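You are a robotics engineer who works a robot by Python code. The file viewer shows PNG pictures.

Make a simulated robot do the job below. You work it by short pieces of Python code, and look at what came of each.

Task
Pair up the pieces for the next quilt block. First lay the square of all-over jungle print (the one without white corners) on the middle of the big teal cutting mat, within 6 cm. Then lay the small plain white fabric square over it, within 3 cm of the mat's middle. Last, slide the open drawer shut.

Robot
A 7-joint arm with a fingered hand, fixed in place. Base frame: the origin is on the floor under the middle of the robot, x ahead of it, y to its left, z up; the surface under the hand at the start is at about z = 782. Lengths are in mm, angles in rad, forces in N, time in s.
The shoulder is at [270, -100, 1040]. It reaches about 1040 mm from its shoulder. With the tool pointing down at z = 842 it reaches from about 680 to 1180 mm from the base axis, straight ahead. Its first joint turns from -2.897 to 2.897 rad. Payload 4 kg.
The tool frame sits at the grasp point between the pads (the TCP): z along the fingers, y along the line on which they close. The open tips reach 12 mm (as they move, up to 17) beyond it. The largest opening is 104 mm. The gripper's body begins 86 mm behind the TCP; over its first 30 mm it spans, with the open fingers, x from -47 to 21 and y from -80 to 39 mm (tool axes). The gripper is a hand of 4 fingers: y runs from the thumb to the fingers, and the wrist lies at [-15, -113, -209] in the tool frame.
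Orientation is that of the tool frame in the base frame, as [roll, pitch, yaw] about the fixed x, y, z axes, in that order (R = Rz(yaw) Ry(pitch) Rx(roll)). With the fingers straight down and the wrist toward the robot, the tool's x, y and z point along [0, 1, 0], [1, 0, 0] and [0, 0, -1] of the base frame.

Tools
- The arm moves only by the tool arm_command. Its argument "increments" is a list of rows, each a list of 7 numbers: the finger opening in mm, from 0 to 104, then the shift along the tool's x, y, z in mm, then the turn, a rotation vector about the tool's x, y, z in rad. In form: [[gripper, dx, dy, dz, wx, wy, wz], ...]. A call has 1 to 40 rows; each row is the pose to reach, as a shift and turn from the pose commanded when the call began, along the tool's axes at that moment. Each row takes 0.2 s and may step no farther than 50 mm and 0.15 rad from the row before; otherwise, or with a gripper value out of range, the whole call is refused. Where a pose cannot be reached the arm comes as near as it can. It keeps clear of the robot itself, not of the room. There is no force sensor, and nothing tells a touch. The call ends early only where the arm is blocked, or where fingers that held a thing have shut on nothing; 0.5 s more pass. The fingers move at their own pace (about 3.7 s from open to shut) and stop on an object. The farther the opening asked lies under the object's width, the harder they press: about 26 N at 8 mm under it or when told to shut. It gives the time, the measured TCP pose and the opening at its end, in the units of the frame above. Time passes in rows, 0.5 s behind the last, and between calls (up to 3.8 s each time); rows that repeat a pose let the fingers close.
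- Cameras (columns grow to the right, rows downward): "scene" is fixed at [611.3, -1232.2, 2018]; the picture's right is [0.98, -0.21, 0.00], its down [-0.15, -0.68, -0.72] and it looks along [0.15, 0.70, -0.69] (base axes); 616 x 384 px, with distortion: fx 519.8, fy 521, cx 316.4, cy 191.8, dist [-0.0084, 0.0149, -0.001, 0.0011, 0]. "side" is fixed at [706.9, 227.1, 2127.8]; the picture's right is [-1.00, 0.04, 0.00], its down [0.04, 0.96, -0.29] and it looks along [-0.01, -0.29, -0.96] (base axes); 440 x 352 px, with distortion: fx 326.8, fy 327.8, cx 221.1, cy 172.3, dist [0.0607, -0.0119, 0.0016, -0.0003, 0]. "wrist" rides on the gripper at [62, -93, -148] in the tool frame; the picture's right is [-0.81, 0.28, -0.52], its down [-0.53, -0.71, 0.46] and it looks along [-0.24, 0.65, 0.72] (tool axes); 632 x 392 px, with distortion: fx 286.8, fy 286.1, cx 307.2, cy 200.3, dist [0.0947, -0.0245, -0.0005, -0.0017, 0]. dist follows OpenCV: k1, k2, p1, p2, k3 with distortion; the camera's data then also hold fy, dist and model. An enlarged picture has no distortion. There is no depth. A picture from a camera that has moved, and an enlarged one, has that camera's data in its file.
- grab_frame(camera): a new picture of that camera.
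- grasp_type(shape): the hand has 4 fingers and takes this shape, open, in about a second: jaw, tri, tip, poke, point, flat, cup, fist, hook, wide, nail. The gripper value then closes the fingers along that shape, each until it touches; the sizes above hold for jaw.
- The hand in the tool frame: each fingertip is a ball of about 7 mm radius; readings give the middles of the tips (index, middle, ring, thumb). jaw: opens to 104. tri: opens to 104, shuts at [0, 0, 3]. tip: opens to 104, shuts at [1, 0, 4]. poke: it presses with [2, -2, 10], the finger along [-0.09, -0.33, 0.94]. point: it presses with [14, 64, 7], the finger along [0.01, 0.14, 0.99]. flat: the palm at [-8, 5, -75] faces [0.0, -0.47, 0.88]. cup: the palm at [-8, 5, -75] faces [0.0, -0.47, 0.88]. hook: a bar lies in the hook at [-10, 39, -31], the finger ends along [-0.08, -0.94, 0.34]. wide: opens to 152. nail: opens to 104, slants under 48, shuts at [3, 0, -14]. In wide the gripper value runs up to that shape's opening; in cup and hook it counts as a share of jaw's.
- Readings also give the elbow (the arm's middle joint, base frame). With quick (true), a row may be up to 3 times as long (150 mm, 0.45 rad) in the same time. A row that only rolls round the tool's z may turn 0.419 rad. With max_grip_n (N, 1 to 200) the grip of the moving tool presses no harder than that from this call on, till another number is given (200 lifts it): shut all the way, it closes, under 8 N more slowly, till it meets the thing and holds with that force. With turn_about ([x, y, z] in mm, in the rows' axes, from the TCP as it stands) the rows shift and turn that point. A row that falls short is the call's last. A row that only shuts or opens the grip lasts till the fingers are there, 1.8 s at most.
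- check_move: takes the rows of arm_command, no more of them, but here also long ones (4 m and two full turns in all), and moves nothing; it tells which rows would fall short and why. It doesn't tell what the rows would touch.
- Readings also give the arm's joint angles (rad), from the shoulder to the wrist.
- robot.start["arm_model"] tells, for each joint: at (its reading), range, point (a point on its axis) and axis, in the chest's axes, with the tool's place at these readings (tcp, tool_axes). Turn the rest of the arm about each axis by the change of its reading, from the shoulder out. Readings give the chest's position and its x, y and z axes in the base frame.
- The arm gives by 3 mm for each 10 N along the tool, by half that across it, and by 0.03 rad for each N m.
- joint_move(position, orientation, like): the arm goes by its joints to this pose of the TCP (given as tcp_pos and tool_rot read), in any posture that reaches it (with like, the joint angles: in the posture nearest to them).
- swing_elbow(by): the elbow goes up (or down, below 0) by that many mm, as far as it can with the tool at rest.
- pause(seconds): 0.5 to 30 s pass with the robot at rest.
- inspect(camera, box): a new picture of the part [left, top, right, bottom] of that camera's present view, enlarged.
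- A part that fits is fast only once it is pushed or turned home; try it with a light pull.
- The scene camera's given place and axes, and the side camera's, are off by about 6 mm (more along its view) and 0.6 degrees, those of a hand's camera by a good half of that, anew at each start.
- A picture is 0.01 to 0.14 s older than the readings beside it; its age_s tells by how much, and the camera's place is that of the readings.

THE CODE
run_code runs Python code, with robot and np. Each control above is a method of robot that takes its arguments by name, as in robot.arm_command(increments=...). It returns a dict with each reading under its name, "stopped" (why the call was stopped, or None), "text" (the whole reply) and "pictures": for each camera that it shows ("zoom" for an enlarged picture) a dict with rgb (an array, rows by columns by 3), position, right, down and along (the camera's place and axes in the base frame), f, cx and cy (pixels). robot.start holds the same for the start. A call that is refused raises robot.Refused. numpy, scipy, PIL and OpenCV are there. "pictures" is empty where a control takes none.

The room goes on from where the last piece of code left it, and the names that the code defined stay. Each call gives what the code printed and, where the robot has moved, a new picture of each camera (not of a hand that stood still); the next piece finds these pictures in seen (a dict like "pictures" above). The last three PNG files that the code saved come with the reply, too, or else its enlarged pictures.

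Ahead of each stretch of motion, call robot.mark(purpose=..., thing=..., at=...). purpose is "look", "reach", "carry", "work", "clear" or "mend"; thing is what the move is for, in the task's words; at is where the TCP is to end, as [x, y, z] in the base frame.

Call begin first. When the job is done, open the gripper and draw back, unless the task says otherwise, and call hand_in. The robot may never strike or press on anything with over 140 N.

Request:
begin()

```text
The code runs in /workdir/runs/start0.
time_s: 0.0
tcp_pos: [554.5, -267.2, 1116.3]
tool_rot: [-3.14, -0.001, 1.57]
finger_gap: 103.7
shape: jaw
fingertips: [[6.2, 58.2, 3.1], [-10.9, 59.8, 4.6], [-28.2, 59.4, 0.4], [-0.5, -58.9, 2.0]]
joint angles: [0.147, -0.417, -0.483, 2.365, 0.307, 0.642, -0.846]
elbow: [129.5, -100.1, 1441.4]
chest position: [270.4, 0.1, 1038.8]
chest axes: [[1.0, 0.0004, -0.0012], [-0.0004, 1.0, 0.001], [0.0012, -0.001, 1.0]]
at 0 s; pictures: scene, wrist, side
```

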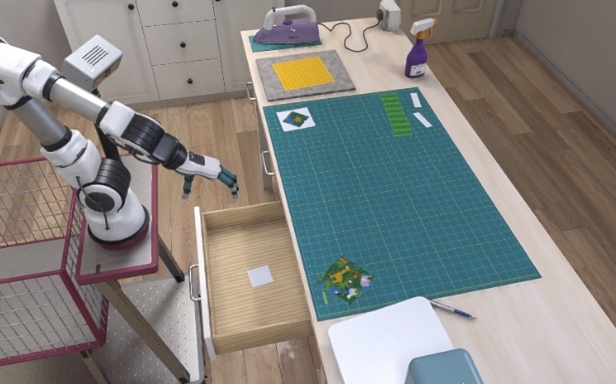

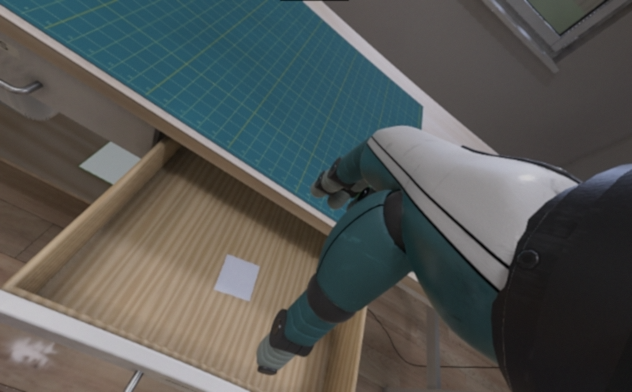

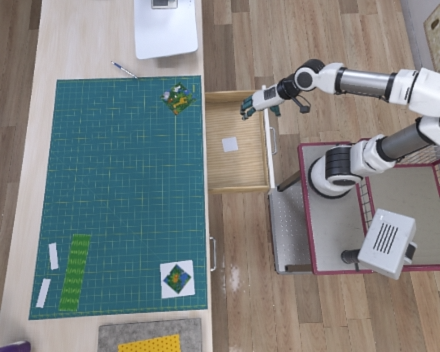

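```python
print(robot.start.keys())
print(robot.start['arm_model'])
for k,v in robot.start['pictures'].items():
    print(k,{a:b for a,b in v.items() if a!='rgb'})
from PIL import Image
r1=robot.inspect(camera='scene',box=[300,240,400,320])
r2=robot.inspect(camera='scene',box=[170,190,340,370])
r3=robot.inspect(camera='side',box=[150,65,290,205])
print(r1['text'])
for i,r in enumerate([r1,r2,r3]):
    print({a:b for a,b in r['pictures']['zoom'].items() if a!='rgb'}, r['pictures']['zoom']['rgb'].shape)
```

```text
dict_keys(['stopped', 'text', 'time_s', 'tcp_pos', 'tool_rot', 'finger_gap', 'shape', 'fingertips', 'joint angles', 'elbow', 'chest position', 'chest axes', 'pictures', 'arm_model'])
{'at': [0.14696, -0.41783, -0.48398, 2.36562, 0.30665, 0.64176, -0.84596], 'range': [[-2.86234, 2.86234], [-1.46608, 2.05949], [-2.56563, 2.56563], [0.03491, 2.56563], [-2.86234, 2.86234], [-2.00713, 2.00713], [-3.00197, 3.00197]], 'point': [[-1.1, -99.1, -142.9], [-1.3, -98.9, 1.1], [-52.5, -91.2, 117.3], [-142.7, -96.5, 402.8], [-36.8, -165.2, 390.7], [167.7, -279.8, 288.6], [209.9, -279.9, 232.8]], 'axis': [[0.0012, -0.001, -1.0], [0.1464, 0.9892, -0.0009], [-0.4026, 0.0604, 0.9134], [0.5501, 0.8135, 0.1887], [0.7998, -0.4482, -0.3993], [0.5969, 0.6637, 0.4507], [0.603, -0.0006, -0.7977]], 'slides': [False, False, False, False, False, False, False], 'tcp': [281.4, -265.0, 79.6], 'tool_axes': [[-0.0004, 1.0, -0.0011], [1.0, 0.0004, 0.0015], [0.0015, -0.0011, -1.0]]}
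scene {'position': array([  611.3, -1232.2,  2018. ]), 'right': array([ 0.9772, -0.2123,  0.    ]), 'down': array([-0.1472, -0.6775, -0.7206]), 'along': array([ 0.153 ,  0.7042, -0.6933]), 'f': 519.8, 'cx': 316.4, 'cy': 191.8, 'fy': 521.0, 'dist': array([-0.0084,  0.0149, -0.001 ,  0.0011,  0.    ]), 'model': 'radial', 'age_s': 0.028}
wrist {'position': array([ 461.4, -204.9, 1266.1]), 'right': array([ 0.2767, -0.8108,  0.5157]), 'down': array([-0.7129, -0.5331, -0.4556]), 'along': array([ 0.6444, -0.2416, -0.7256]), 'f': 286.8, 'cx': 307.2, 'cy': 200.3, 'fy': 286.1, 'dist': array([ 0.0947, -0.0245, -0.0005, -0.0017,  0.    ]), 'model': 'radial', 'age_s': 0.045}
side {'position': array([ 706.9,  227.1, 2127.8]), 'right': array([-0.9991,  0.0419,  0.    ]), 'down': array([ 0.0401,  0.9568, -0.2881]), 'along': array([-0.0121, -0.2878, -0.9576]), 'f': 326.8, 'cx': 221.1, 'cy': 172.3, 'fy': 327.8, 'dist': array([ 0.0607, -0.0119,  0.0016, -0.0003,  0.    ]), 'model': 'radial', 'age_s': 0.037}
4.82 times; it has an f, cx and cy of its own
{'position': array([  611.3, -1232.2,  2018. ]), 'right': array([ 0.9772, -0.2123,  0.    ]), 'down': array([-0.1472, -0.6775, -0.7206]), 'along': array([ 0.153 ,  0.7042, -0.6933]), 'f': 2502.9, 'cx': 146.3, 'cy': -231.7, 'age_s': 0.028} (385, 616, 3)
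{'position': array([  611.3, -1232.2,  2018. ]), 'right': array([ 0.9772, -0.2123,  0.    ]), 'down': array([-0.1472, -0.6775, -0.7206]), 'along': array([ 0.153 ,  0.7042, -0.6933]), 'f': 1111.1, 'cx': 439.6, 'cy': 3.8, 'age_s': 0.028} (385, 616, 3)
{'position': array([ 706.9,  227.1, 2127.8]), 'right': array([-0.9991,  0.0419,  0.    ]), 'down': array([ 0.0401,  0.9568, -0.2881]), 'along': array([-0.0121, -0.2878, -0.9576]), 'f': 824.5, 'cx': 222.6, 'cy': 268.4, 'age_s': 0.037} (351, 440, 3)
at 0 s; pictures: 002_zoom.png, 003_zoom.png, 004_zoom.png
```

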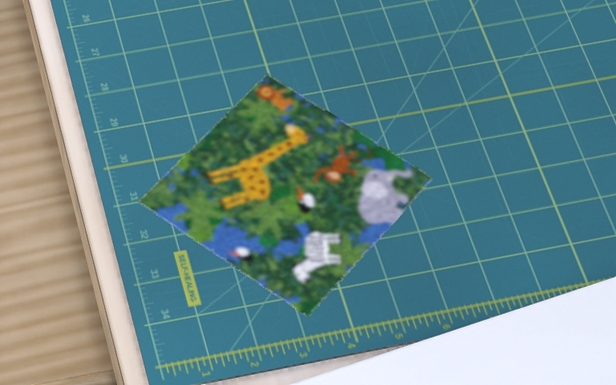

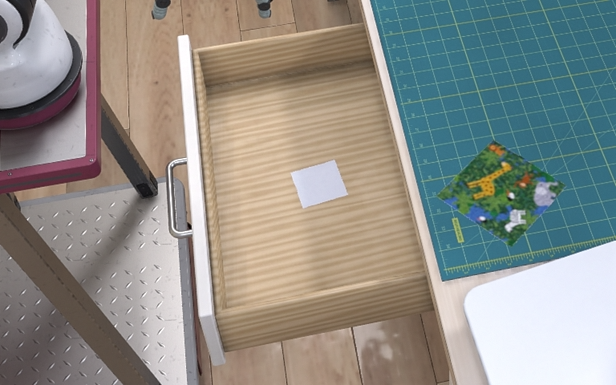

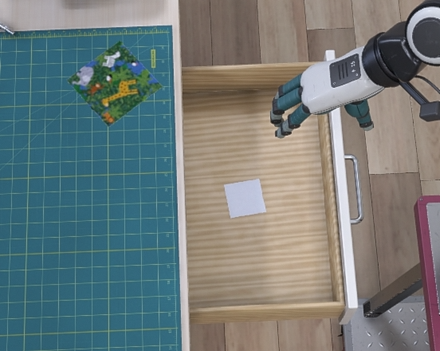

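```python
import cv2
from scipy.spatial.transform import Rotation as Rot
from PIL import Image, ImageDraw
np.set_printoptions(precision=3,suppress=True)
def camR(c):
    M=np.array([c['right'],c['down'],c['along']],float).T
    u,s,vt=np.linalg.svd(M); return u@vt
def Kof(c): return np.array([[c['f'],0,c['cx']],[0,c.get('fy',c['f']),c['cy']],[0,0,1.]])
def ray(c,uv):
    d=c.get('dist'); d=np.zeros(5) if d is None else np.array(d,float)
    p=cv2.undistortPoints(np.array(uv,float).reshape(1,1,2),Kof(c),d).ravel()
    v=camR(c)@np.array([p[0],p[1],1.]); return np.array(c['position'],float),v/np.linalg.norm(v)
def onz(c,uv,z):
    o,v=ray(c,uv); return o+v*(z-o[2])/v[2]
def proj(c,P):
    d=c.get('dist'); d=np.zeros(5) if d is None else np.array(d,float)
    Q=(np.atleast_2d(np.array(P,float))-c['position'])@camR(c)
    return cv2.projectPoints(Q,np.zeros(3),np.zeros(3),Kof(c),d)[0].reshape(-1,2)
def tri(obs):
    A=np.zeros((3,3));b=np.zeros(3);rs=[ray(c,uv) for c,uv in obs]
    for o,v in rs:
        M=np.eye(3)-np.outer(v,v);A+=M;b+=M@o
    p=np.linalg.solve(A,b)
    return p,[round(float(np.linalg.norm(np.cross(p-o,v))),1) for o,v in rs]
def zoom(cam,box):
    return robot.inspect(camera=cam,box=[int(round(b)) for b in box])['pictures']['zoom']
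def zat(cam,u,v,k=6):
    W,H={'scene':(616,384),'side':(440,352),'wrist':(632,392)}[cam]
    w,h=W/k,H/k
    l=min(max(u-w/2,0),W-w);t=min(max(v-h/2,0),H-h)
    return zoom(cam,[l,t,l+w,t+h])
def mosaic(ps,name,cols=2,s=1):
    ims=[Image.fromarray(p['rgb'] if isinstance(p,dict) else p) for p in ps]
    ims=[i.resize((int(i.width*s),int(i.height*s)),Image.LANCZOS) for i in ims]
    w=max(i.width for i in ims);h=max(i.height for i in ims)
    M=Image.new('RGB',(w*cols,h*((len(ims)+cols-1)//cols)))
    for k,i in enumerate(ims): M.paste(i,((k%cols)*w,(k//cols)*h))
    M.save(name); print(name,'tile',w,h)
S0=robot.start['pictures']
scz=[zat('scene',*p) for p in [(263,107),(416,87),(317,320),(541,277)]]
sdz=[zat('side',*p) for p in [(207,309),(29,319),(201,76),(57,80)]]
mosaic(scz,'a.png');mosaic(sdz,'b.png')
```

```text
a.png tile 616 385
b.png tile 440 351
at 0 s; pictures: a.png, b.png
```

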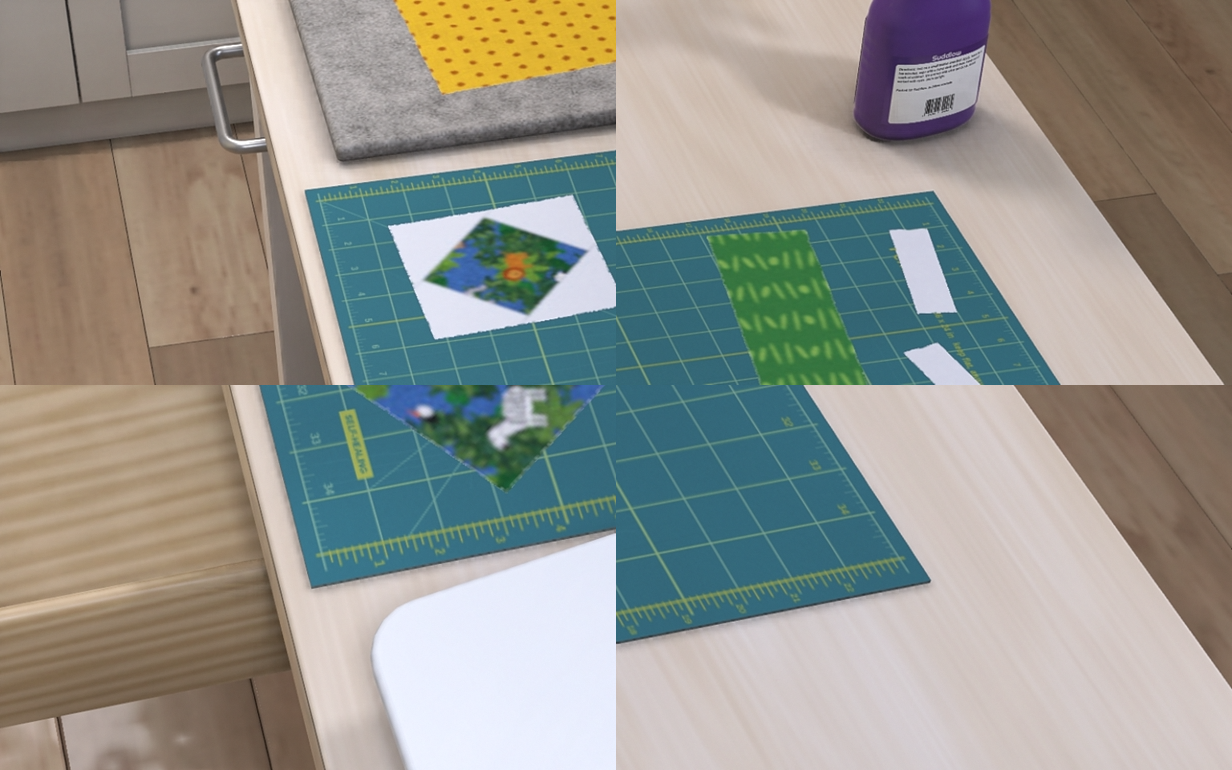

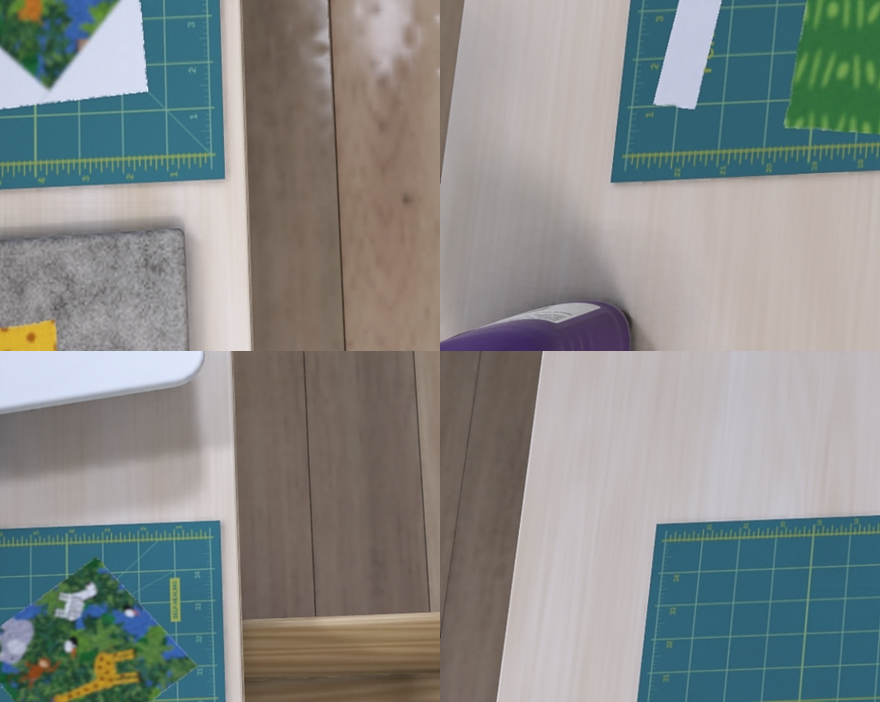

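```python
scp=[(305,189.5),(933.5-616,191),(311,586-385),(930.5-616,580-385)]
sdp=[(224.5,179),(611-440,182),(220,520-351),(657-440,523.5-351)]
MC=[]
for a,b,p,q in zip(scz,sdz,scp,sdp):
    P,e=tri([(a,p),(b,q)]);print(P,e);MC.append(P)
MC=np.array(MC);print(MC.mean(0),np.linalg.norm(MC[0]-MC[1]),np.linalg.norm(MC[2]-MC[3]),np.linalg.norm(MC[0]-MC[2]),np.linalg.norm(MC[1]-MC[3]))
wz=[zat('scene',260,277),zat('side',230,144),zat('wrist',237,277),zat('side',178,98)]
mosaic(wz,'a.png')
hz=[zat('scene',210,185),zat('side',262,108),zat('scene',200,285,4),zat('side',270,142,5)]
mosaic(hz,'b.png')
```

```text
[755.157 344.536 934.21 ] [1.4, 1.4]
[1344.425  344.405  936.11 ] [2.2, 2.2]
[ 758.692 -562.588  925.407] [0.6, 0.6]
[1352.07  -560.363  927.505] [1.6, 1.6]
[1052.586 -108.502  930.808] 589.2713884142912 593.3860053782203 907.1741849646891 904.8413169143666
a.png tile 632 389
b.png tile 616 385
at 0 s; pictures: a.png, b.png
```

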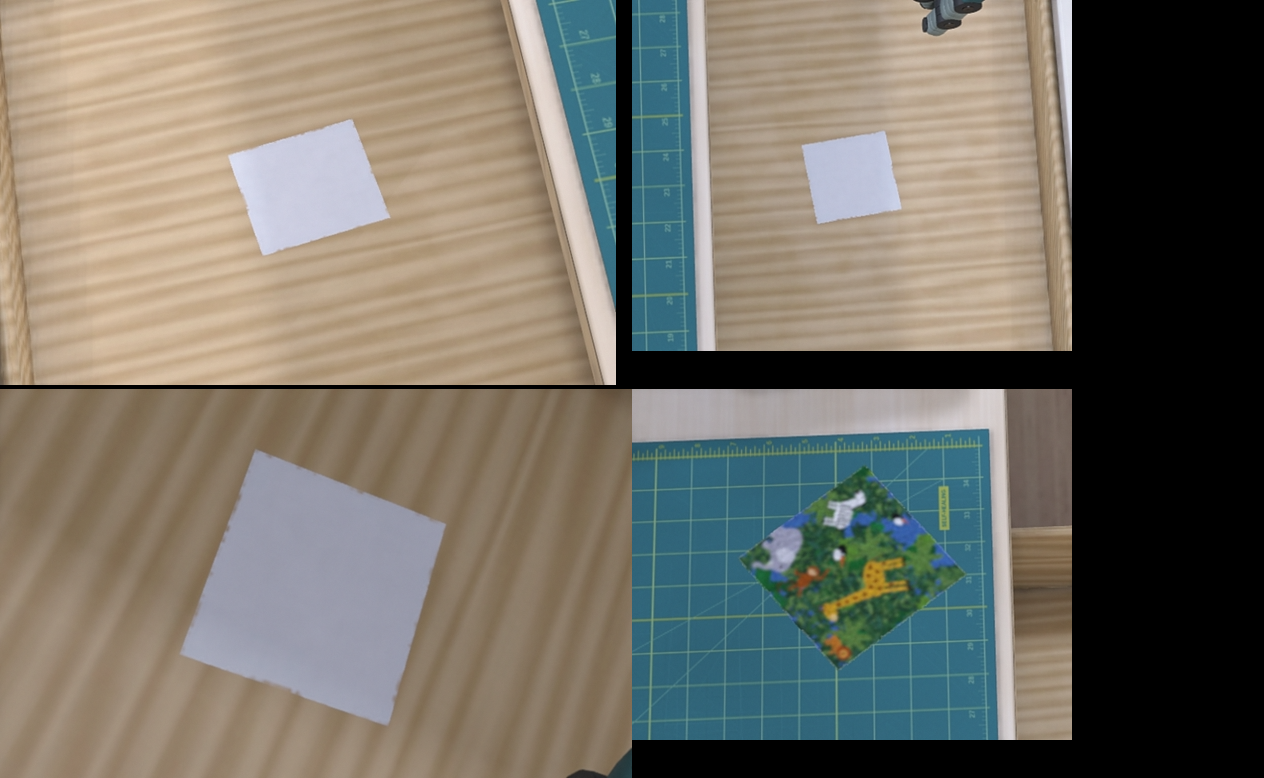

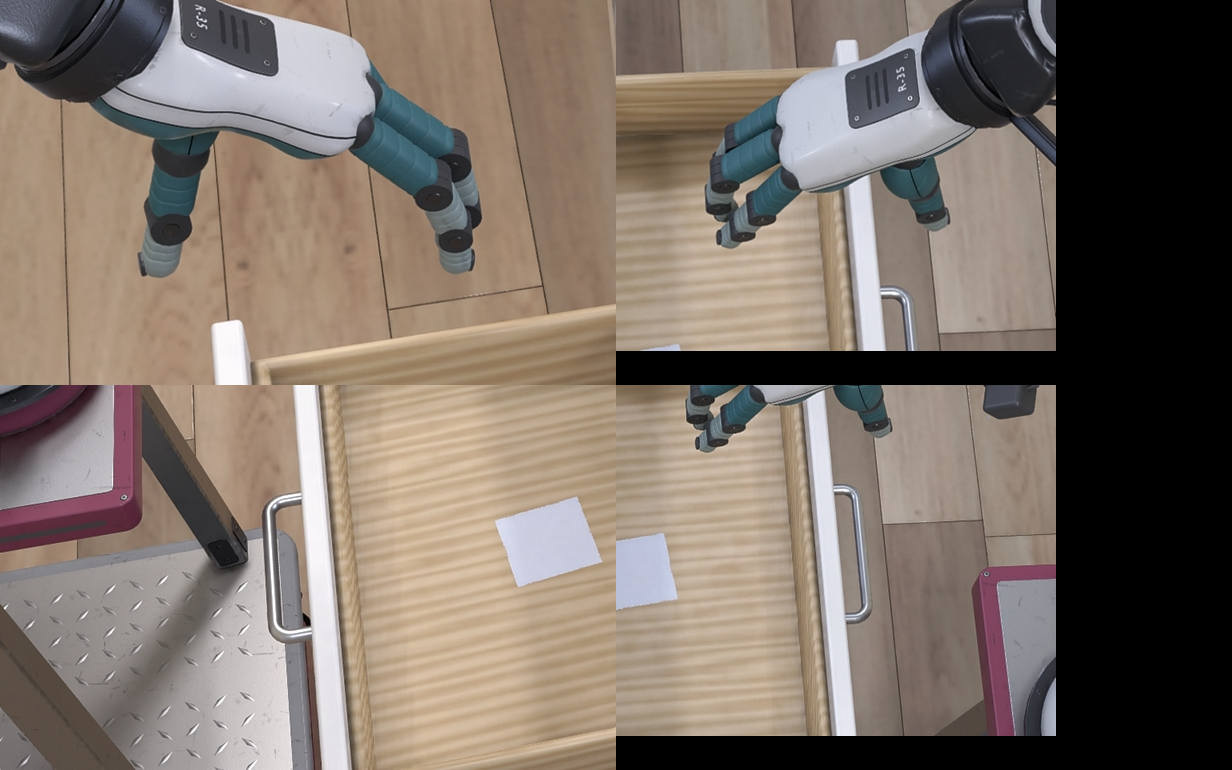

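```python
# white corners: (-x,+y),(+x,+y),(+x,-y),(-x,-y)
w_sc=[(228,155),(352,119),(390,217),(263,256)]
w_sd=[(902-632,209),(818-632,224),(802-632,145),(885-632,131)]
w_wr=[(180,654-389),(255,449-389),(446,523-389),(388,725-389)]
for a,b,c in zip(w_sc,w_sd,w_wr):
    print(tri([(wz[0],a),(wz[1],b)]),tri([(wz[0],a),(wz[1],b),(wz[2],c)]))
J1=r1['pictures']['zoom']
j_sc=[(139,202),(266,74),(433,178),(307,317)]
j_sd=[(966-632,574-389),(838-632,671-389),(738-632,558-389),(866-632,465-389)]
for a,b in zip(j_sc,j_sd): print('J',tri([(J1,a),(wz[3],b)]))
print('thumb',tri([(hz[0],(162,260)),(hz[1],(936-616,221))]))
st=robot.start
R0=Rot.from_euler('xyz',st['tool_rot']).as_matrix();p0=np.array(st['tcp_pos'])
tips=p0+np.array(st['fingertips'])@R0.T
print(tips, proj(hz[0],tips),proj(hz[1],tips)+[616,0])
print('handle',tri([(hz[2],(300,499-385)),(hz[3],(847-616,618-385))]),tri([(hz[2],(311,634-385)),(hz[3],(835-616,490-385))]))
print('handle bar',tri([(hz[2],(268,520-385)),(hz[3],(866-616,603-385))]),tri([(hz[2],(274,622-385)),(hz[3],(855-616,503-385))]))
ww=[zoom('wrist',b) for b in [(0,0,210,130),(200,0,410,130),(300,60,510,190),(220,130,430,260)]]
mosaic(ww,'a.png')
```

```text
(array([ 610.514, -272.548,  794.9  ]), [0.0, 0.0]) (array([ 612.129, -271.997,  796.637]), [2.2, 1.5, 3.4])
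(array([ 672.567, -263.477,  794.91 ]), [0.2, 0.2]) (array([ 673.706, -263.099,  796.635]), [1.7, 1.3, 2.6])
(array([ 681.665, -325.939,  794.983]), [0.3, 0.3]) (array([ 682.869, -324.949,  796.167]), [1.8, 1.5, 3.0])
(array([ 619.603, -334.884,  794.077]), [0.1, 0.1]) (array([ 621.294, -333.76 ,  795.285]), [2.3, 1.8, 3.8])
J (array([ 777.097, -448.026,  925.769]), [0.6, 0.6])
J (array([ 865.029, -377.899,  926.051]), [0.3, 0.3])
J (array([ 934.421, -466.717,  926.439]), [0.9, 0.9])
J (array([ 845.776, -536.694,  925.644]), [0.9, 0.9])
thumb (array([ 490.424, -266.985, 1119.845]), [0.1, 0.1])
[[ 612.7   -261.043 1113.114]
 [ 614.284 -278.143 1111.594]
 [ 613.877 -295.447 1115.777]
 [ 495.597 -267.651 1114.393]] [[460.726 218.479]
 [469.143 248.291]
 [471.457 269.805]
 [177.349 268.706]] [[721.726 243.903]
 [716.993 218.073]
 [716.331 187.452]
 [925.432 224.591]]
handle (array([ 472.117, -240.537,  817.727]), [1.9, 1.9]) (array([ 472.698, -359.332,  816.392]), [2.5, 2.5])
handle bar (array([ 451.369, -254.046,  815.939]), [1.2, 1.2]) (array([ 452.541, -345.758,  817.939]), [1.6, 1.6])
a.png tile 632 389
at 0 s; pictures: a.png
```

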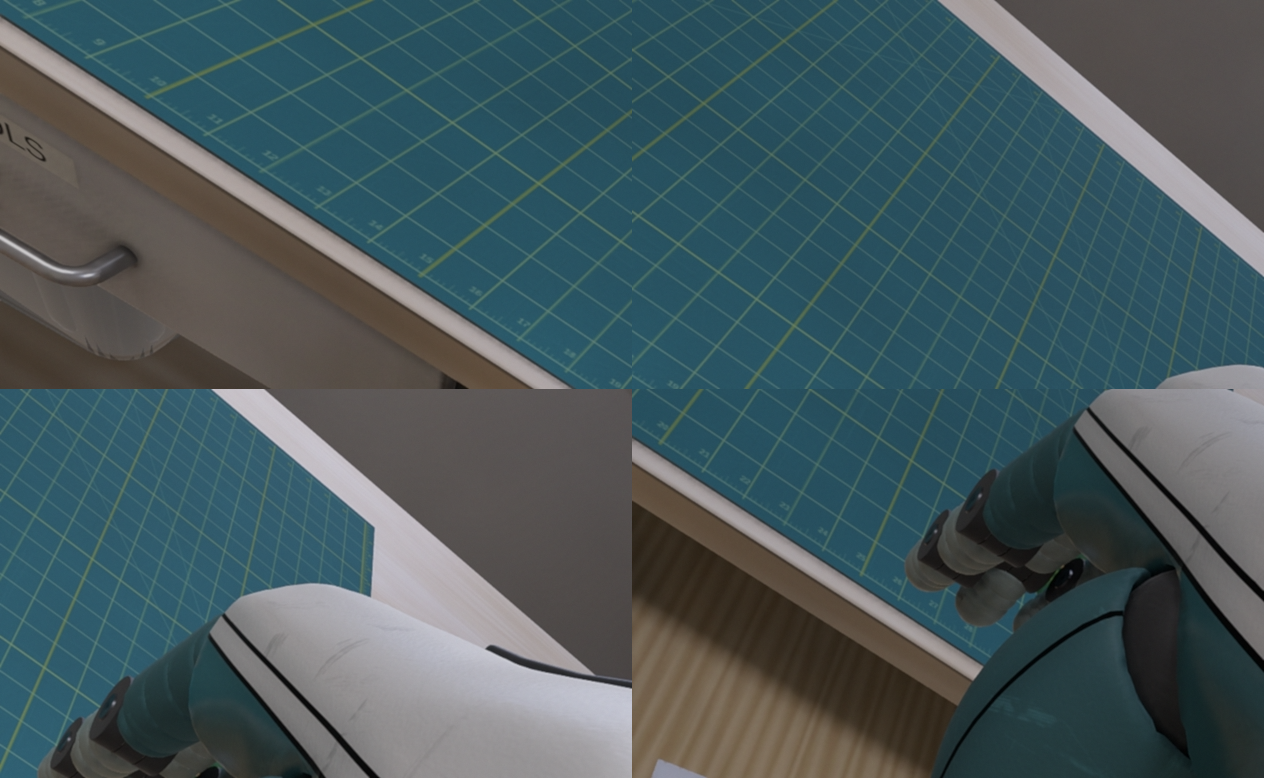

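```python
def tiles(cam,box,k=3):
    W,H={'scene':(616,384),'side':(440,352),'wrist':(632,392)}[cam]
    w,h=W/k,H/k
    nx=int(np.ceil((box[2]-box[0])/w));ny=int(np.ceil((box[3]-box[1])/h))
    out=[]
    for x in np.linspace(box[0],box[2]-w,nx):
        for y in np.linspace(box[1],box[3]-h,ny):
            x=min(max(x,0),W-w);y=min(max(y,0),H-h)
            out.append(zoom(cam,[x,y,x+w,y+h]))
    return out
T_sc=tiles('scene',(255,80,550,325),4);T_sd=tiles('side',(22,70,215,325),4);T_w0=tiles('wrist',(0,0,430,230),3)
def rect(cs,x0,x1,y0,y1,z,res=1.,):
    xs=np.arange(x0,x1,res);ys=np.arange(y1,y0,-res)
    X,Y=np.meshgrid(xs,ys);P=np.stack([X.ravel(),Y.ravel(),np.full(X.size,z)],1)
    out=np.zeros(X.shape+(3,),np.uint8)
    for c in cs:
        Q=(P-c['position'])@camR(c)
        if c.get('dist') is None: uv=Q[:,:2]/Q[:,2:]*c['f']+[c['cx'],c['cy']]
        else: uv=proj(c,P)
        h,w=c['rgb'].shape[:2]
        ok=((Q[:,2]>0)&(uv[:,0]>1)&(uv[:,0]<w-2)&(uv[:,1]>1)&(uv[:,1]<h-2)).reshape(X.shape)
        uv=uv.reshape(X.shape+(2,)).astype(np.float32)
        im=cv2.remap(np.ascontiguousarray(c['rgb']),uv[...,0],uv[...,1],cv2.INTER_LINEAR)
        out[ok]=im[ok]
    return out
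mosaic([rect(T,730,1380,-590,370,928) for T in (T_sc,T_sd,T_w0)],'a.png',3)
```

```text
a.png tile 650 960
at 0 s; pictures: a.png
```

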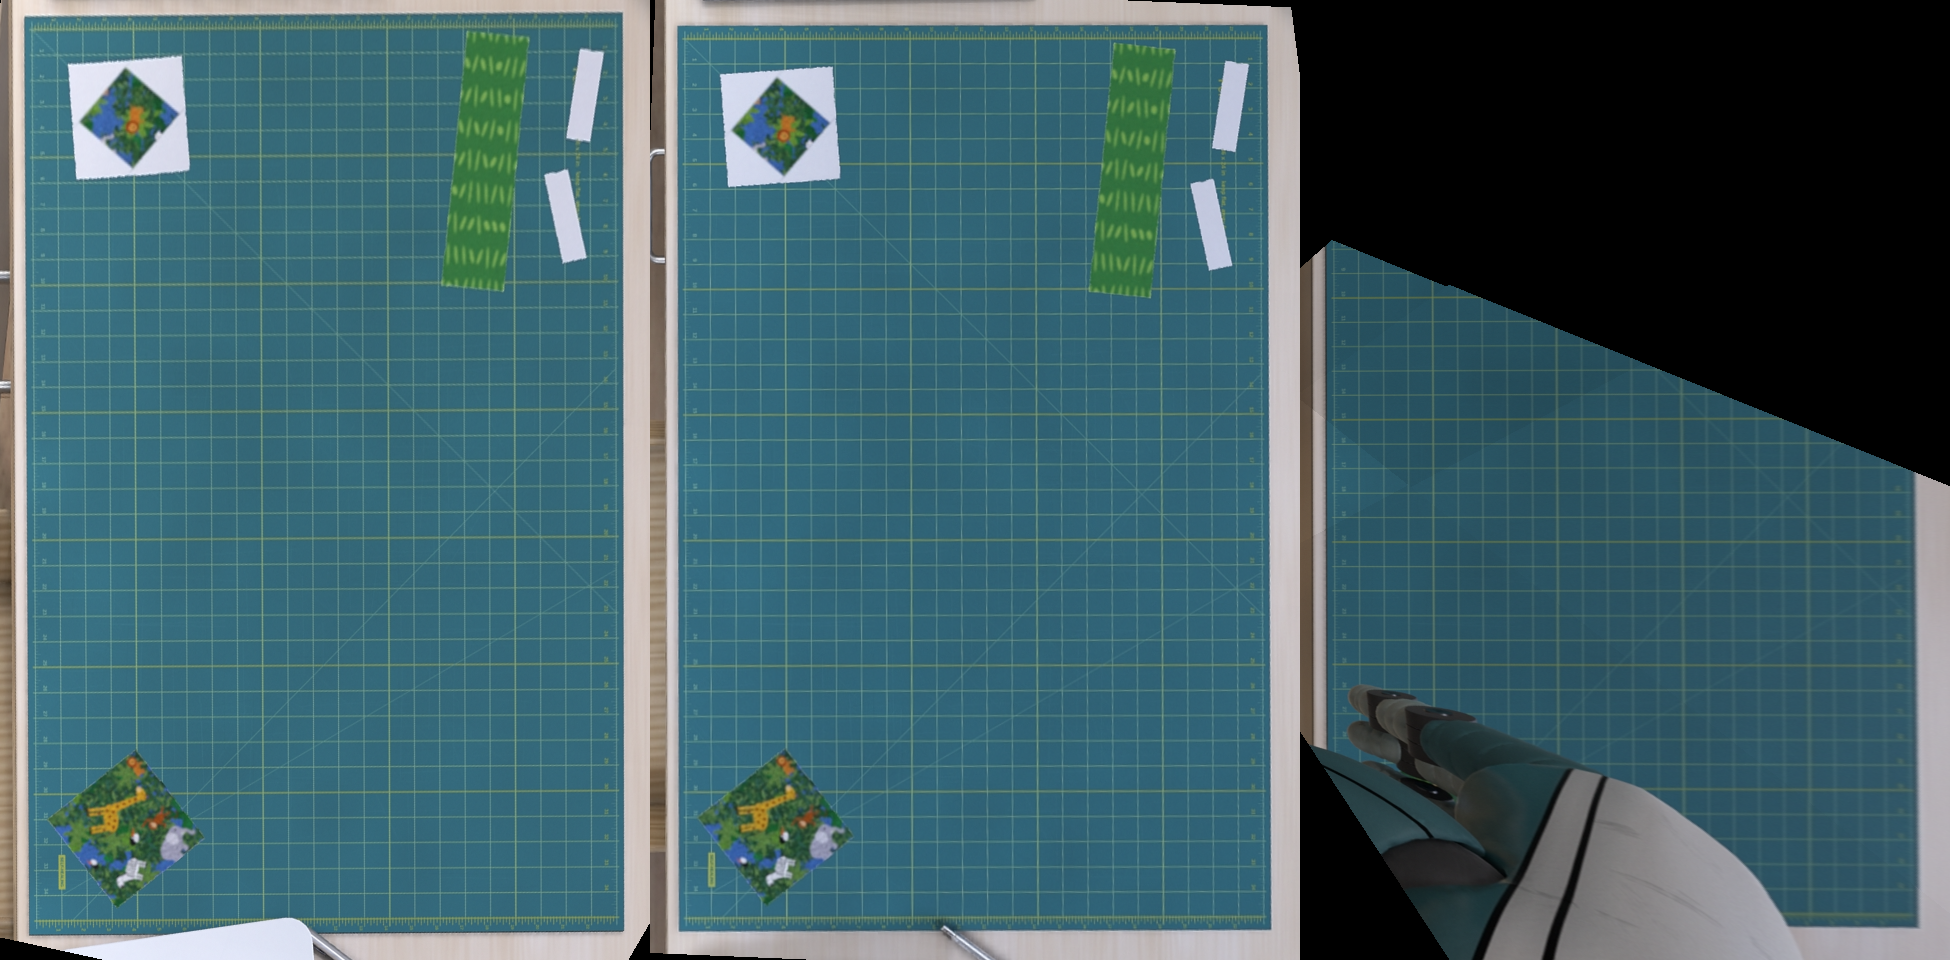

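```python
from scipy.optimize import least_squares
from scipy.ndimage import gaussian_filter, median_filter
def gridpts(cs,g0,pitch,z,x0=730,x1=1380,y0=-590,y1=370,res=0.5,win=7):
    # g0: xy of the crossing (col 4,row 20); returns (i,j) and the measured point on plane z
    im=rect(cs,x0,x1,y0,y1,z,res).astype(np.float32)
    teal=(im[...,2]>im[...,0]-10)&(im[...,1]>im[...,0]+8)&(im.sum(2)>60)
    g=im[...,0]+im[...,1]-im[...,2]*0.5
    g=gaussian_filter(g,1.2)-gaussian_filter(g,6)
    out=[];n=int(win/res);m=int(10/res)
    for i in range(1,23):
        for j in range(1,35):
            x=g0[0]+(i-4)*pitch;y=g0[1]-(j-20)*pitch
            c=int(round((x-x0)/res));r=int(round((y1-y)/res))
            if min(r,c)<m or r+m>=g.shape[0] or c+m>=g.shape[1]: continue
            if teal[r-m:r+m+1,c-m:c+m+1].mean()<0.97: continue
            px=np.median(g[r-m:r+m+1,c-n:c+n+1],0);py=np.median(g[r-n:r+n+1,c-m:c+m+1],1)
            def pk(p):
                k=p.argmax()
                if k in(0,len(p)-1) or p[k]<3: return None
                return k-n+0.5*(p[k-1]-p[k+1])/(p[k-1]-2*p[k]+p[k+1])
            a,b=pk(px),pk(py)
            if a is None or b is None: continue
            out.append((i,j,x0+(c+a)*res,y1-(r+b)*res,z))
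    out=np.array(out);c=cs[0]
    Q=(out[:,2:]-c['position'])@camR(c)
    return out[:,:2],Q[:,:2]/Q[:,2:]
G={'scene':(T_sc[0],)+gridpts(T_sc,(865.5,-169),25.43,928),
   'side':(T_sd[0],)+gridpts(T_sd,(866,-170),25.08,928),
   'w0':(T_w0[0],)+gridpts(T_w0,(864,-172),24.7,928)}
def matP(ij,m):
    c,s=np.cos(m[3]),np.sin(m[3]);a=(ij[:,0]-4)*25.4;b=-(ij[:,1]-20)*25.4
    return np.stack([m[0]+c*a-s*b,m[1]+s*a+c*b,np.full(len(a),m[2])],1)
def adj(c,e):
    R=camR(c);d=dict(c);d['position']=np.array(c['position'])+R@e[:3]
    R2=R@Rot.from_rotvec(e[3:]).as_matrix();d['right'],d['down'],d['along']=R2.T;return d
def nrm(c,P):
    Q=(np.atleast_2d(P)-c['position'])@camR(c);return Q[:,:2]/Q[:,2:]
def ba(extra=None):
    def res(x):
        m=x[:4];E={'scene':x[4:10],'side':x[10:16],'w':x[16:22]};r=[]
        for k,(c,ij,n) in G.items():
            e=E.get(k,E['w']);r.append(((nrm(adj(c,e),matP(ij,m))-n)/0.001).ravel())
        for k,e in E.items():
            s=0.55 if k=='w' else 1
            r.append(e/(s*np.array([3.5,3.5,7,.006,.006,.006])))
        if extra: r.append(extra(m,E))
        return np.concatenate(r)
    x0=np.r_[865,-172,917,0,np.zeros(18)]
    s=least_squares(res,x0,loss='soft_l1',f_scale=2,x_scale=np.r_[1,1,1,.001,[1,1,1,.001,.001,.001]*3])
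    cov=np.linalg.inv(s.jac.T@s.jac)
    print('mat',s.x[:4],np.sqrt(np.diag(cov))[:4],'med',np.median(np.abs(s.fun)))
    E={'scene':s.x[4:10],'side':s.x[10:16],'w':s.x[16:22]}
    for k,e in E.items(): print(k,e[:3],e[3:]*57.3)
    return s.x[:4],E
print({k:len(v[1]) for k,v in G.items()})
mat,E=ba()
A=lambda c,k: adj(c,E[k])
WC=np.array([tri([(A(wz[0],'scene'),a),(A(wz[1],'side'),b),(A(wz[2],'w'),c)])[0] for a,b,c in zip(w_sc,w_sd,w_wr)])
JC=np.array([tri([(A(J1,'scene'),a),(A(wz[3],'side'),b)])[0] for a,b in zip(j_sc,j_sd)])
MC=np.array([tri([(A(a,'scene'),p),(A(b,'side'),q)])[0] for a,b,p,q in zip(scz,sdz,scp,sdp)])
for X in (WC,JC,MC): print(X,X.mean(0))
print('thumb',tri([(A(hz[0],'scene'),(162,260)),(A(hz[1],'side'),(936-616,221))]),tips[3])
def drawtips(c,tips,r=7):
    im=np.ascontiguousarray(c['rgb']).copy()
    for t,uv in zip(tips,proj(c,tips)):
        d=(t-c['position'])@camR(c)[:,2]
        cv2.circle(im,(int(uv[0]*16),int(uv[1]*16)),int(r*c['f']/d*16),(255,0,0),1,cv2.LINE_AA,4)
    return im
wt=[zat('wrist',270,355,4),zat('wrist',330,190,5)]
mosaic([drawtips(A(hz[0],'scene'),tips),drawtips(A(hz[1],'side'),tips),drawtips(A(wt[0],'w'),tips),drawtips(A(wt[1],'w'),tips)],'a.png')
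```

```text
{'scene': 656, 'side': 658, 'w0': 371}
mat [ 872.894 -168.556  913.208    0.002] [1.986 1.87  2.277 0.002] med 0.050762429800597225
scene [ 0.546 -1.807  4.459] [-0.398  0.247  0.141]
side [-2.588 -0.408 -1.79 ] [-0.299 -0.11   0.021]
w [-0.092  1.156 -1.28 ] [-0.248 -0.422 -0.068]
[[ 615.631 -271.416  779.165]
 [ 678.32  -262.382  778.951]
 [ 687.355 -325.263  779.473]
 [ 624.739 -334.184  778.885]] [ 651.511 -298.312  779.118]
[[ 783.013 -448.241  912.691]
 [ 871.865 -378.028  912.282]
 [ 941.61  -467.385  912.93 ]
 [ 852.024 -537.402  912.71 ]] [ 862.128 -457.764  912.653]
[[ 763.224  353.091  912.466]
 [1362.387  353.615  912.432]
 [ 764.204 -563.134  912.84 ]
 [1363.328 -562.377  912.982]] [1063.286 -104.701  912.68 ]
thumb (array([ 494.699, -266.239, 1109.468]), [1.2, 1.2]) [ 495.597 -267.651 1114.393]
a.png tile 632 389
at 0 s; pictures: a.png
```

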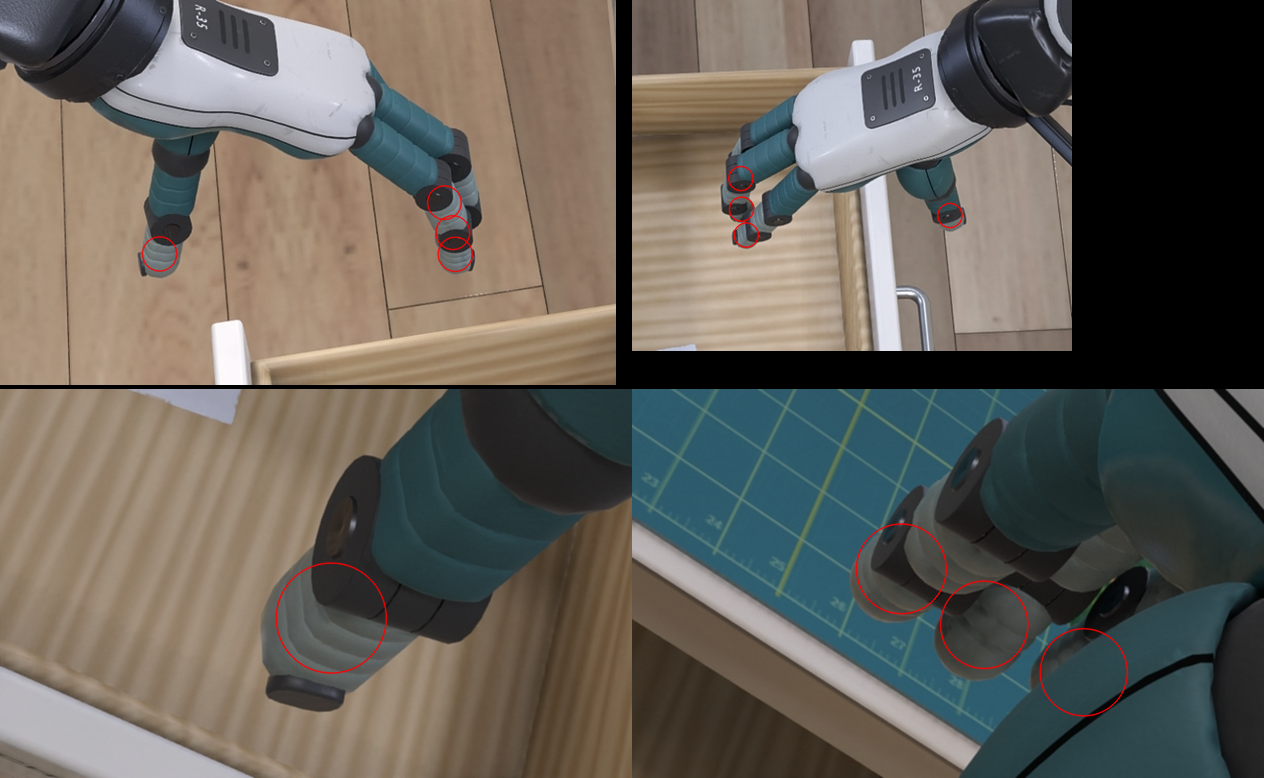

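```python
def extra(m,E):
    r=[[(m[2]-916)/1.5]]
    r.append((proj(adj(hz[0],E['scene']),tips[[3,2]])-[[161,258],[456,256]]).ravel()/3)
    r.append((proj(adj(hz[1],E['side']),tips[[3,0]])-[[934-616,219],[730-616,236]]).ravel()/3)
    return np.concatenate(r)
mat,E=ba(extra)
oz=[zoom('scene',[310,270,494,384]),zoom('side',[110,0,220,88]),zoom('scene',[170,195,330,295]),zoom('side',[190,75,300,163]),zoom('scene',[180,275,340,375]),zoom('side',[190,125,300,213])]
mosaic(oz,'a.png')
AM=robot.start['arm_model'];CP=np.array(robot.start['chest position']);CA=np.array(robot.start['chest axes']).T
def fk(q,full=False):
    R=np.eye(3);t=np.zeros(3);pts=[]
    for a,p,q0,qi in zip(AM['axis'],AM['point'],AM['at'],q):
        a=np.array(a)/np.linalg.norm(a);p=np.array(p);pts.append(CP+CA@(R@p+t))
        Ri=Rot.from_rotvec(a*(qi-q0)).as_matrix();t=t+R@(p-Ri@p);R=R@Ri
    P=CP+CA@(R@np.array(AM['tcp'])+t);Rt=CA@R@np.array(AM['tool_axes']).T
    return (P,Rt,np.array(pts)) if full else (P,Rt)
RG=np.array(AM['range'])
def ik(P,R,q0):
    def f(q):
        p,r=fk(q);return np.r_[p-P,300*Rot.from_matrix(r@R.T).as_rotvec(),2*(q-q0)]
    s=least_squares(f,np.clip(q0,RG[:,0]+.03,RG[:,1]-.03),bounds=(RG[:,0]+.02,RG[:,1]-.02));return s.x,np.linalg.norm(s.fun[:6])
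def Rdown(deg,tilt=0):
    a=np.radians(deg);y=np.array([np.cos(a),np.sin(a),0]);z=np.array([0,0,-1.])
    return np.array([np.cross(y,z),y,z]).T@Rot.from_rotvec([np.radians(tilt),0,0]).as_matrix()
q0=np.array(robot.start['joint angles'])
for P,a in [([862,-458,928],-52),([1063,-105,928],0),([651,-298,795],8),([651,-298,795],-82),([651,-298,795],-37),([651,-298,980],8),([651,-298,980],-82)]:
    q,e=ik(np.array(P),Rdown(a),q0);print(P,a,q,round(e,1),fk(q,1)[2][[3,5]])
```

```text
mat [ 872.738 -168.807  915.307    0.002] [0.719 1.145 0.891 0.002] med 0.050604091645908844
scene [ 0.413 -3.103  2.805] [-0.397  0.248  0.142]
side [-2.522 -1.232 -3.744] [-0.298 -0.107  0.021]
w [ 1.13   0.446 -2.839] [-0.248 -0.421 -0.066]
a.png tile 616 385
[862, -458, 928] -52 [ 0.02   0.73  -0.7    1.696  0.643  0.284 -0.102] 0.0 [[ 574.158 -130.448 1335.305]
 [ 780.3   -377.877 1137.132]]
[1063, -105, 928] 0 [-0.137  0.844 -0.296  1.292  0.543  0.422 -0.419] 0.0 [[ 609.69   -63.67  1293.07 ]
 [ 949.543 -120.006 1137.135]]
[651, -298, 795] 8 [ 0.118  0.709 -0.669  2.427  2.023  0.922 -2.662] 0.1 [[ 563.937 -158.716 1341.245]
 [ 540.927 -328.731 1004.266]]
[651, -298, 795] -82 [-0.17   0.648 -0.477  2.409  1.326 -0.336 -0.106] 0.0 [[ 552.231  -68.675 1356.513]
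 [ 620.328 -187.808 1004.151]]
[651, -298, 795] -37 [ 0.457  0.559 -0.013  2.536  0.18  -0.599 -0.003] 0.1 [[ 501.28  -213.533 1377.914]
 [ 551.429 -241.729 1004.177]]
[651, -298, 980] 8 [ 0.31   0.125 -0.416  2.347  1.217  0.558 -1.885] 0.1 [[ 349.011 -141.401 1455.94 ]
 [ 540.89  -328.628 1189.261]]
[651, -298, 980] -82 [ 0.031  0.131 -0.232  2.33   2.132 -0.676 -1.156] 0.1 [[ 362.758 -110.886 1455.076]
 [ 620.322 -187.802 1189.118]]
at 0 s; pictures: a.png
```

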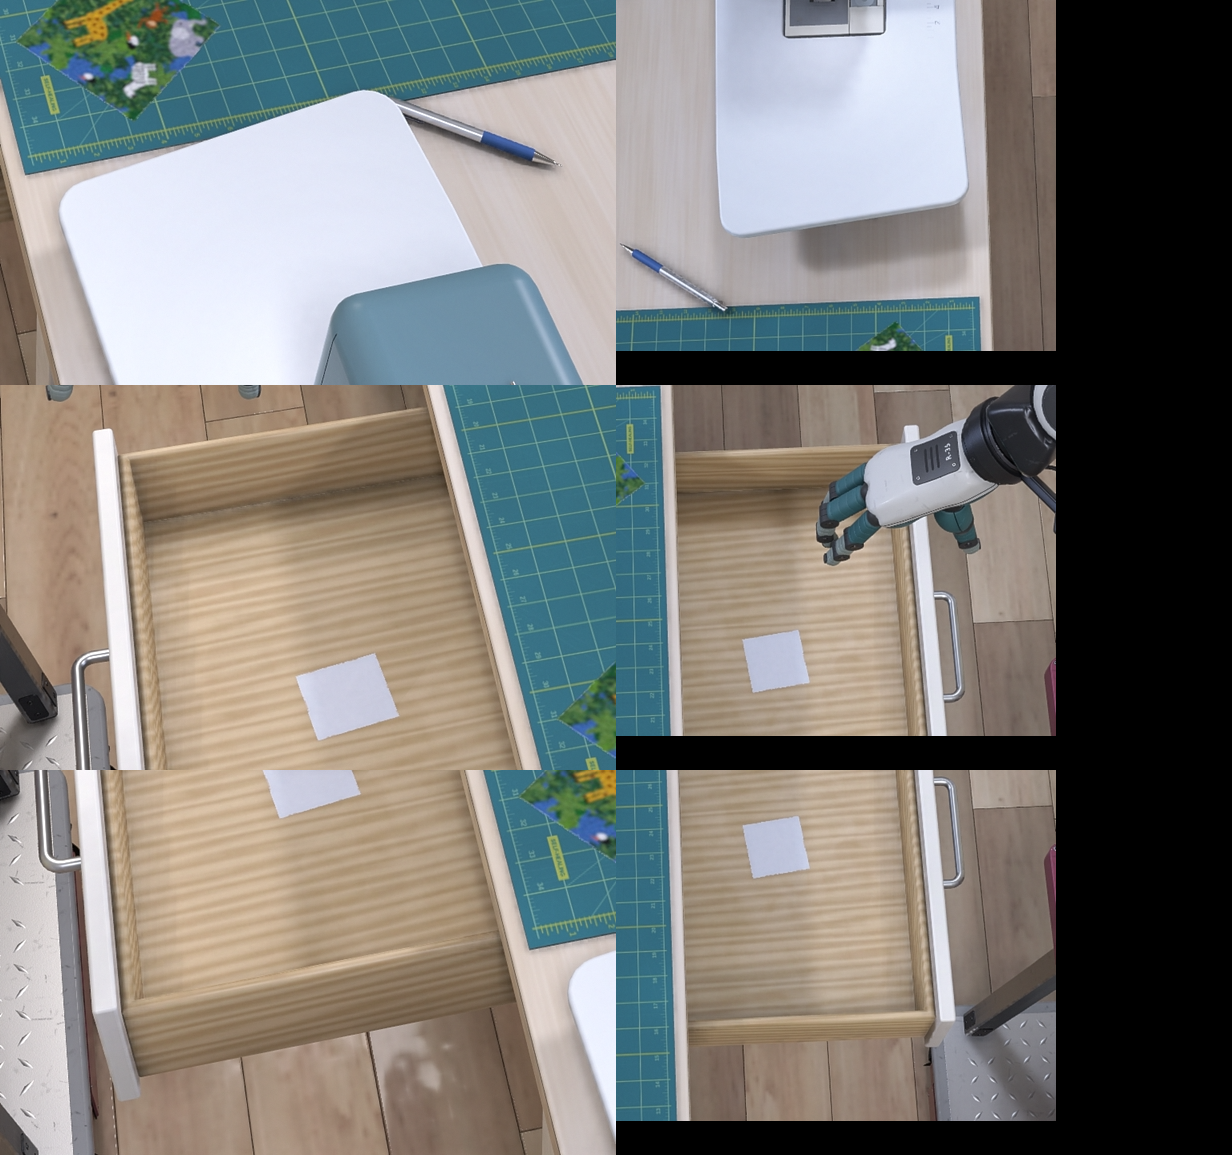

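```python
WC=np.array([tri([(A(wz[0],'scene'),a),(A(wz[1],'side'),b),(A(wz[2],'w'),c)])[0] for a,b,c in zip(w_sc,w_sd,w_wr)])
JC=np.array([tri([(A(J1,'scene'),a),(A(wz[3],'side'),b)])[0] for a,b in zip(j_sc,j_sd)])
MC=np.array([tri([(A(a,'scene'),p),(A(b,'side'),q)])[0] for a,b,p,q in zip(scz,sdz,scp,sdp)])
print(WC.mean(0),JC.mean(0),MC.mean(0))
t2=lambda i,p,j,q: tri([(A(oz[i],'scene'),(p[0],p[1]%385)),(A(oz[j],'side'),(q[0]-616,q[1]%385))])
print('machine',t2(0,(66,192),1,(964,196)),t2(0,(386,94),1,(726,228)))
print('front top +y outer/inner',t2(2,(93,431),5,(955,1020)),t2(2,(112,429),5,(940,1021)))
print('front top -y outer/inner',t2(4,(96,1014),3,(918,425)),t2(4,(120,1010),3,(904,425)))
print('handle',t2(2,(78,680),3,(960,685)),t2(4,(46,845),3,(955,607)))
print('table edge',onz(A(oz[5],'side'),(690-616,1100-770),913),onz(A(oz[3],'side'),(672-616,400-385),913))
from scipy.interpolate import PchipInterpolator
last=robot.start
cmdP=np.array(last['tcp_pos']);cmdR=Rot.from_euler('xyz',last['tool_rot']).as_matrix();cmdG=104.
def rows_of(poses):
    return [[float(g)]+list(map(float,cmdR.T@(np.array(P)-cmdP)))+list(map(float,Rot.from_matrix(cmdR.T@R).as_rotvec())) for P,R,g in poses]
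def path(way,v=36,w=0.11,n=None):
    W=[(cmdP,cmdR,cmdG)]+list(way)
    X=np.array([np.r_[P,Rot.from_matrix(cmdR.T@R).as_rotvec(),g] for P,R,g in W],float)
    cost=lambda D: np.maximum(np.linalg.norm(D[:,:3],axis=1)/v,np.linalg.norm(D[:,3:6],axis=1)/w)+1e-6
    s=np.r_[0,np.cumsum(cost(np.diff(X,axis=0)))]
    f=PchipInterpolator(s,X);u=np.linspace(0,s[-1],600);L=np.r_[0,np.cumsum(cost(np.diff(f(u),axis=0)))]
    if n is None: n=int(np.ceil(L[-1]+2))
    sp=np.minimum(1,np.minimum(np.arange(1,n+1),np.arange(n,0,-1))/3.)
    Y=f(np.interp(np.cumsum(sp)/sp.sum()*L[-1],L,u))
    return [(y[:3],cmdR@Rot.from_rotvec(y[3:6]).as_matrix(),float(np.clip(y[6],0,104))) for y in Y]
def tipsW(r): return np.array(r['tcp_pos'])+np.array(r['fingertips'])@Rot.from_euler('xyz',r['tool_rot']).as_matrix().T
def go(poses,**kw):
    global cmdP,cmdR,cmdG,last
    last=robot.arm_command(increments=rows_of(poses),**kw)
    cmdP,cmdR,cmdG=np.array(poses[-1][0],float),poses[-1][1],poses[-1][2]
    print(last['text']);print('stopped',last['stopped'],'| err',np.array(last['tcp_pos'])-cmdP,'| tips\n',tipsW(last))
    return last
def chk(poses): print(len(poses),robot.check_move(increments=rows_of(poses))['text'])
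Jc=JC.mean(0);Mc=MC.mean(0);Wc=WC.mean(0)
RJ=Rdown(-51.7)
chk(path([([Jc[0],Jc[1],965],RJ,36)]))
chk([([Jc[0],Jc[1],965],RJ,36),([Jc[0],Jc[1],926],RJ,36),([Mc[0],Mc[1],930],Rdown(0),0),([Wc[0],Wc[1],990],Rdown(8),30),([Wc[0],Wc[1],792],Rdown(8),30)])
chk([([Jc[0],Jc[1],965],RJ,36),([Jc[0],Jc[1],926],RJ,36),([Mc[0],Mc[1],930],Rdown(0),0),([Wc[0],Wc[1],990],Rdown(-82),30),([Wc[0],Wc[1],792],Rdown(-82),30)])
```

```text
[ 651.35  -298.558  781.224] [ 861.966 -458.019  914.756] [1063.13  -104.96   914.783]
machine (array([ 775.188, -629.58 ,  992.492]), [2.2, 2.2]) (array([1013.307, -602.491,  992.076]), [0.8, 0.8])
front top +y outer/inner (array([488.199, -70.993, 877.736]), [0.2, 0.2]) (array([502.901, -70.873, 876.618]), [0.3, 0.3])
front top -y outer/inner (array([ 489.248, -527.144,  876.86 ]), [1.2, 1.2]) (array([ 504.384, -527.705,  877.025]), [1.2, 1.2])
handle (array([ 454.963, -254.457,  800.374]), [0.3, 0.3]) (array([ 455.51 , -341.481,  809.972]), [1.6, 1.6])
table edge [750.05    4.063 913.   ] [ 751.95  -546.458  913.   ]
13 every row is in reach
fingertips at the last pose, as now bent (base frame): [[902.0, -499.0, 964.0], [889.0, -510.0, 963.0], [876.0, -520.0, 967.0], [824.0, -411.0, 965.0]]
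5 every row is in reach
fingertips at the last pose, as now bent (base frame): [[707.0, -284.0, 791.0], [710.0, -300.0, 790.0], [713.0, -317.0, 794.0], [592.0, -306.0, 792.0]]
5 every row is in reach
fingertips at the last pose, as now bent (base frame): [[665.0, -354.0, 791.0], [648.0, -358.0, 790.0], [631.0, -360.0, 794.0], [642.0, -239.0, 792.0]]
at 0 s; pictures: scene, wrist, side
```

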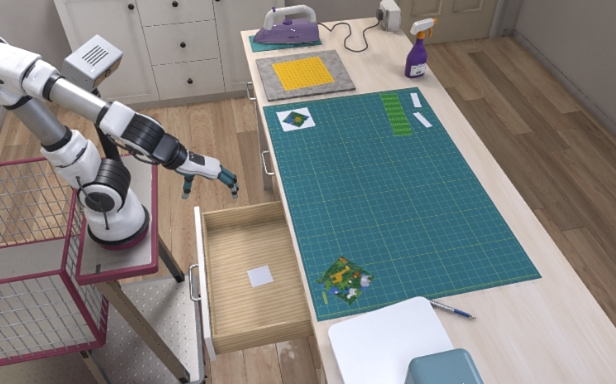

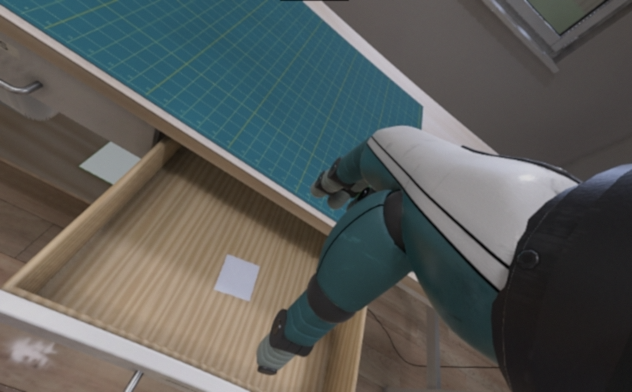

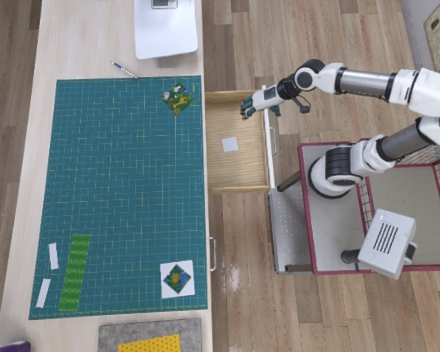

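```python
robot.mark(purpose='reach',thing='square of all-over jungle print',at=[float(Jc[0]),float(Jc[1]),927])
r=robot.grasp_type(shape='tip');print(r['text'])
go(path([([Jc[0]-35,Jc[1]+22,1000],Rdown(-47),34),([Jc[0],Jc[1],955],RJ,34)]))
```

```text
time_s: 0.9
tcp_pos: [554.2, -267.1, 1116.4]
tool_rot: [-3.14, -0.001, 1.57]
finger_gap: 103.3
shape: tip
fingertips: [[0.4, 58.7, 3.1], [-9.1, -3.9, -41.6], [-24.2, -6.8, -49.9], [-0.5, -58.9, 2.0]]
joint angles: [0.147, -0.419, -0.483, 2.365, 0.305, 0.644, -0.845]
elbow: [129.5, -100.1, 1441.4]
chest position: [270.4, -0.0, 1038.8]
chest axes: [[1.0, 0.0, -0.0012], [0.0, 1.0, 0.001], [0.0012, -0.001, 1.0]]
time_s: 4.9
tcp_pos: [861.2, -457.6, 957.7]
tool_rot: [3.14, -0.004, 0.672]
finger_gap: 35.2
shape: tip
fingertips: [[-0.4, 22.7, 4.1], [-8.9, -4.0, -47.0], [-23.9, -6.6, -55.0], [-0.8, -24.1, 2.6]]
joint angles: [0.11, 0.627, -0.552, 1.696, 0.222, 0.288, 0.232]
elbow: [539.4, -153.6, 1362.3]
joints allow a turn about the tool's z of: [2.094, -2.793]
chest position: [271.1, -1.9, 1038.7]
chest axes: [[1.0, 0.0, -0.0018], [0.0, 1.0, 0.0013], [0.0018, -0.0013, 1.0]]
stopped None | err [-0.766  0.419  2.7  ] | tips
 [[ 875.036 -475.609  953.635]
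 [ 851.551 -460.069 1004.658]
 [ 838.161 -467.382 1012.593]
 [ 845.581 -439.235  955.058]]
at 5 s; pictures: scene, wrist, side
```

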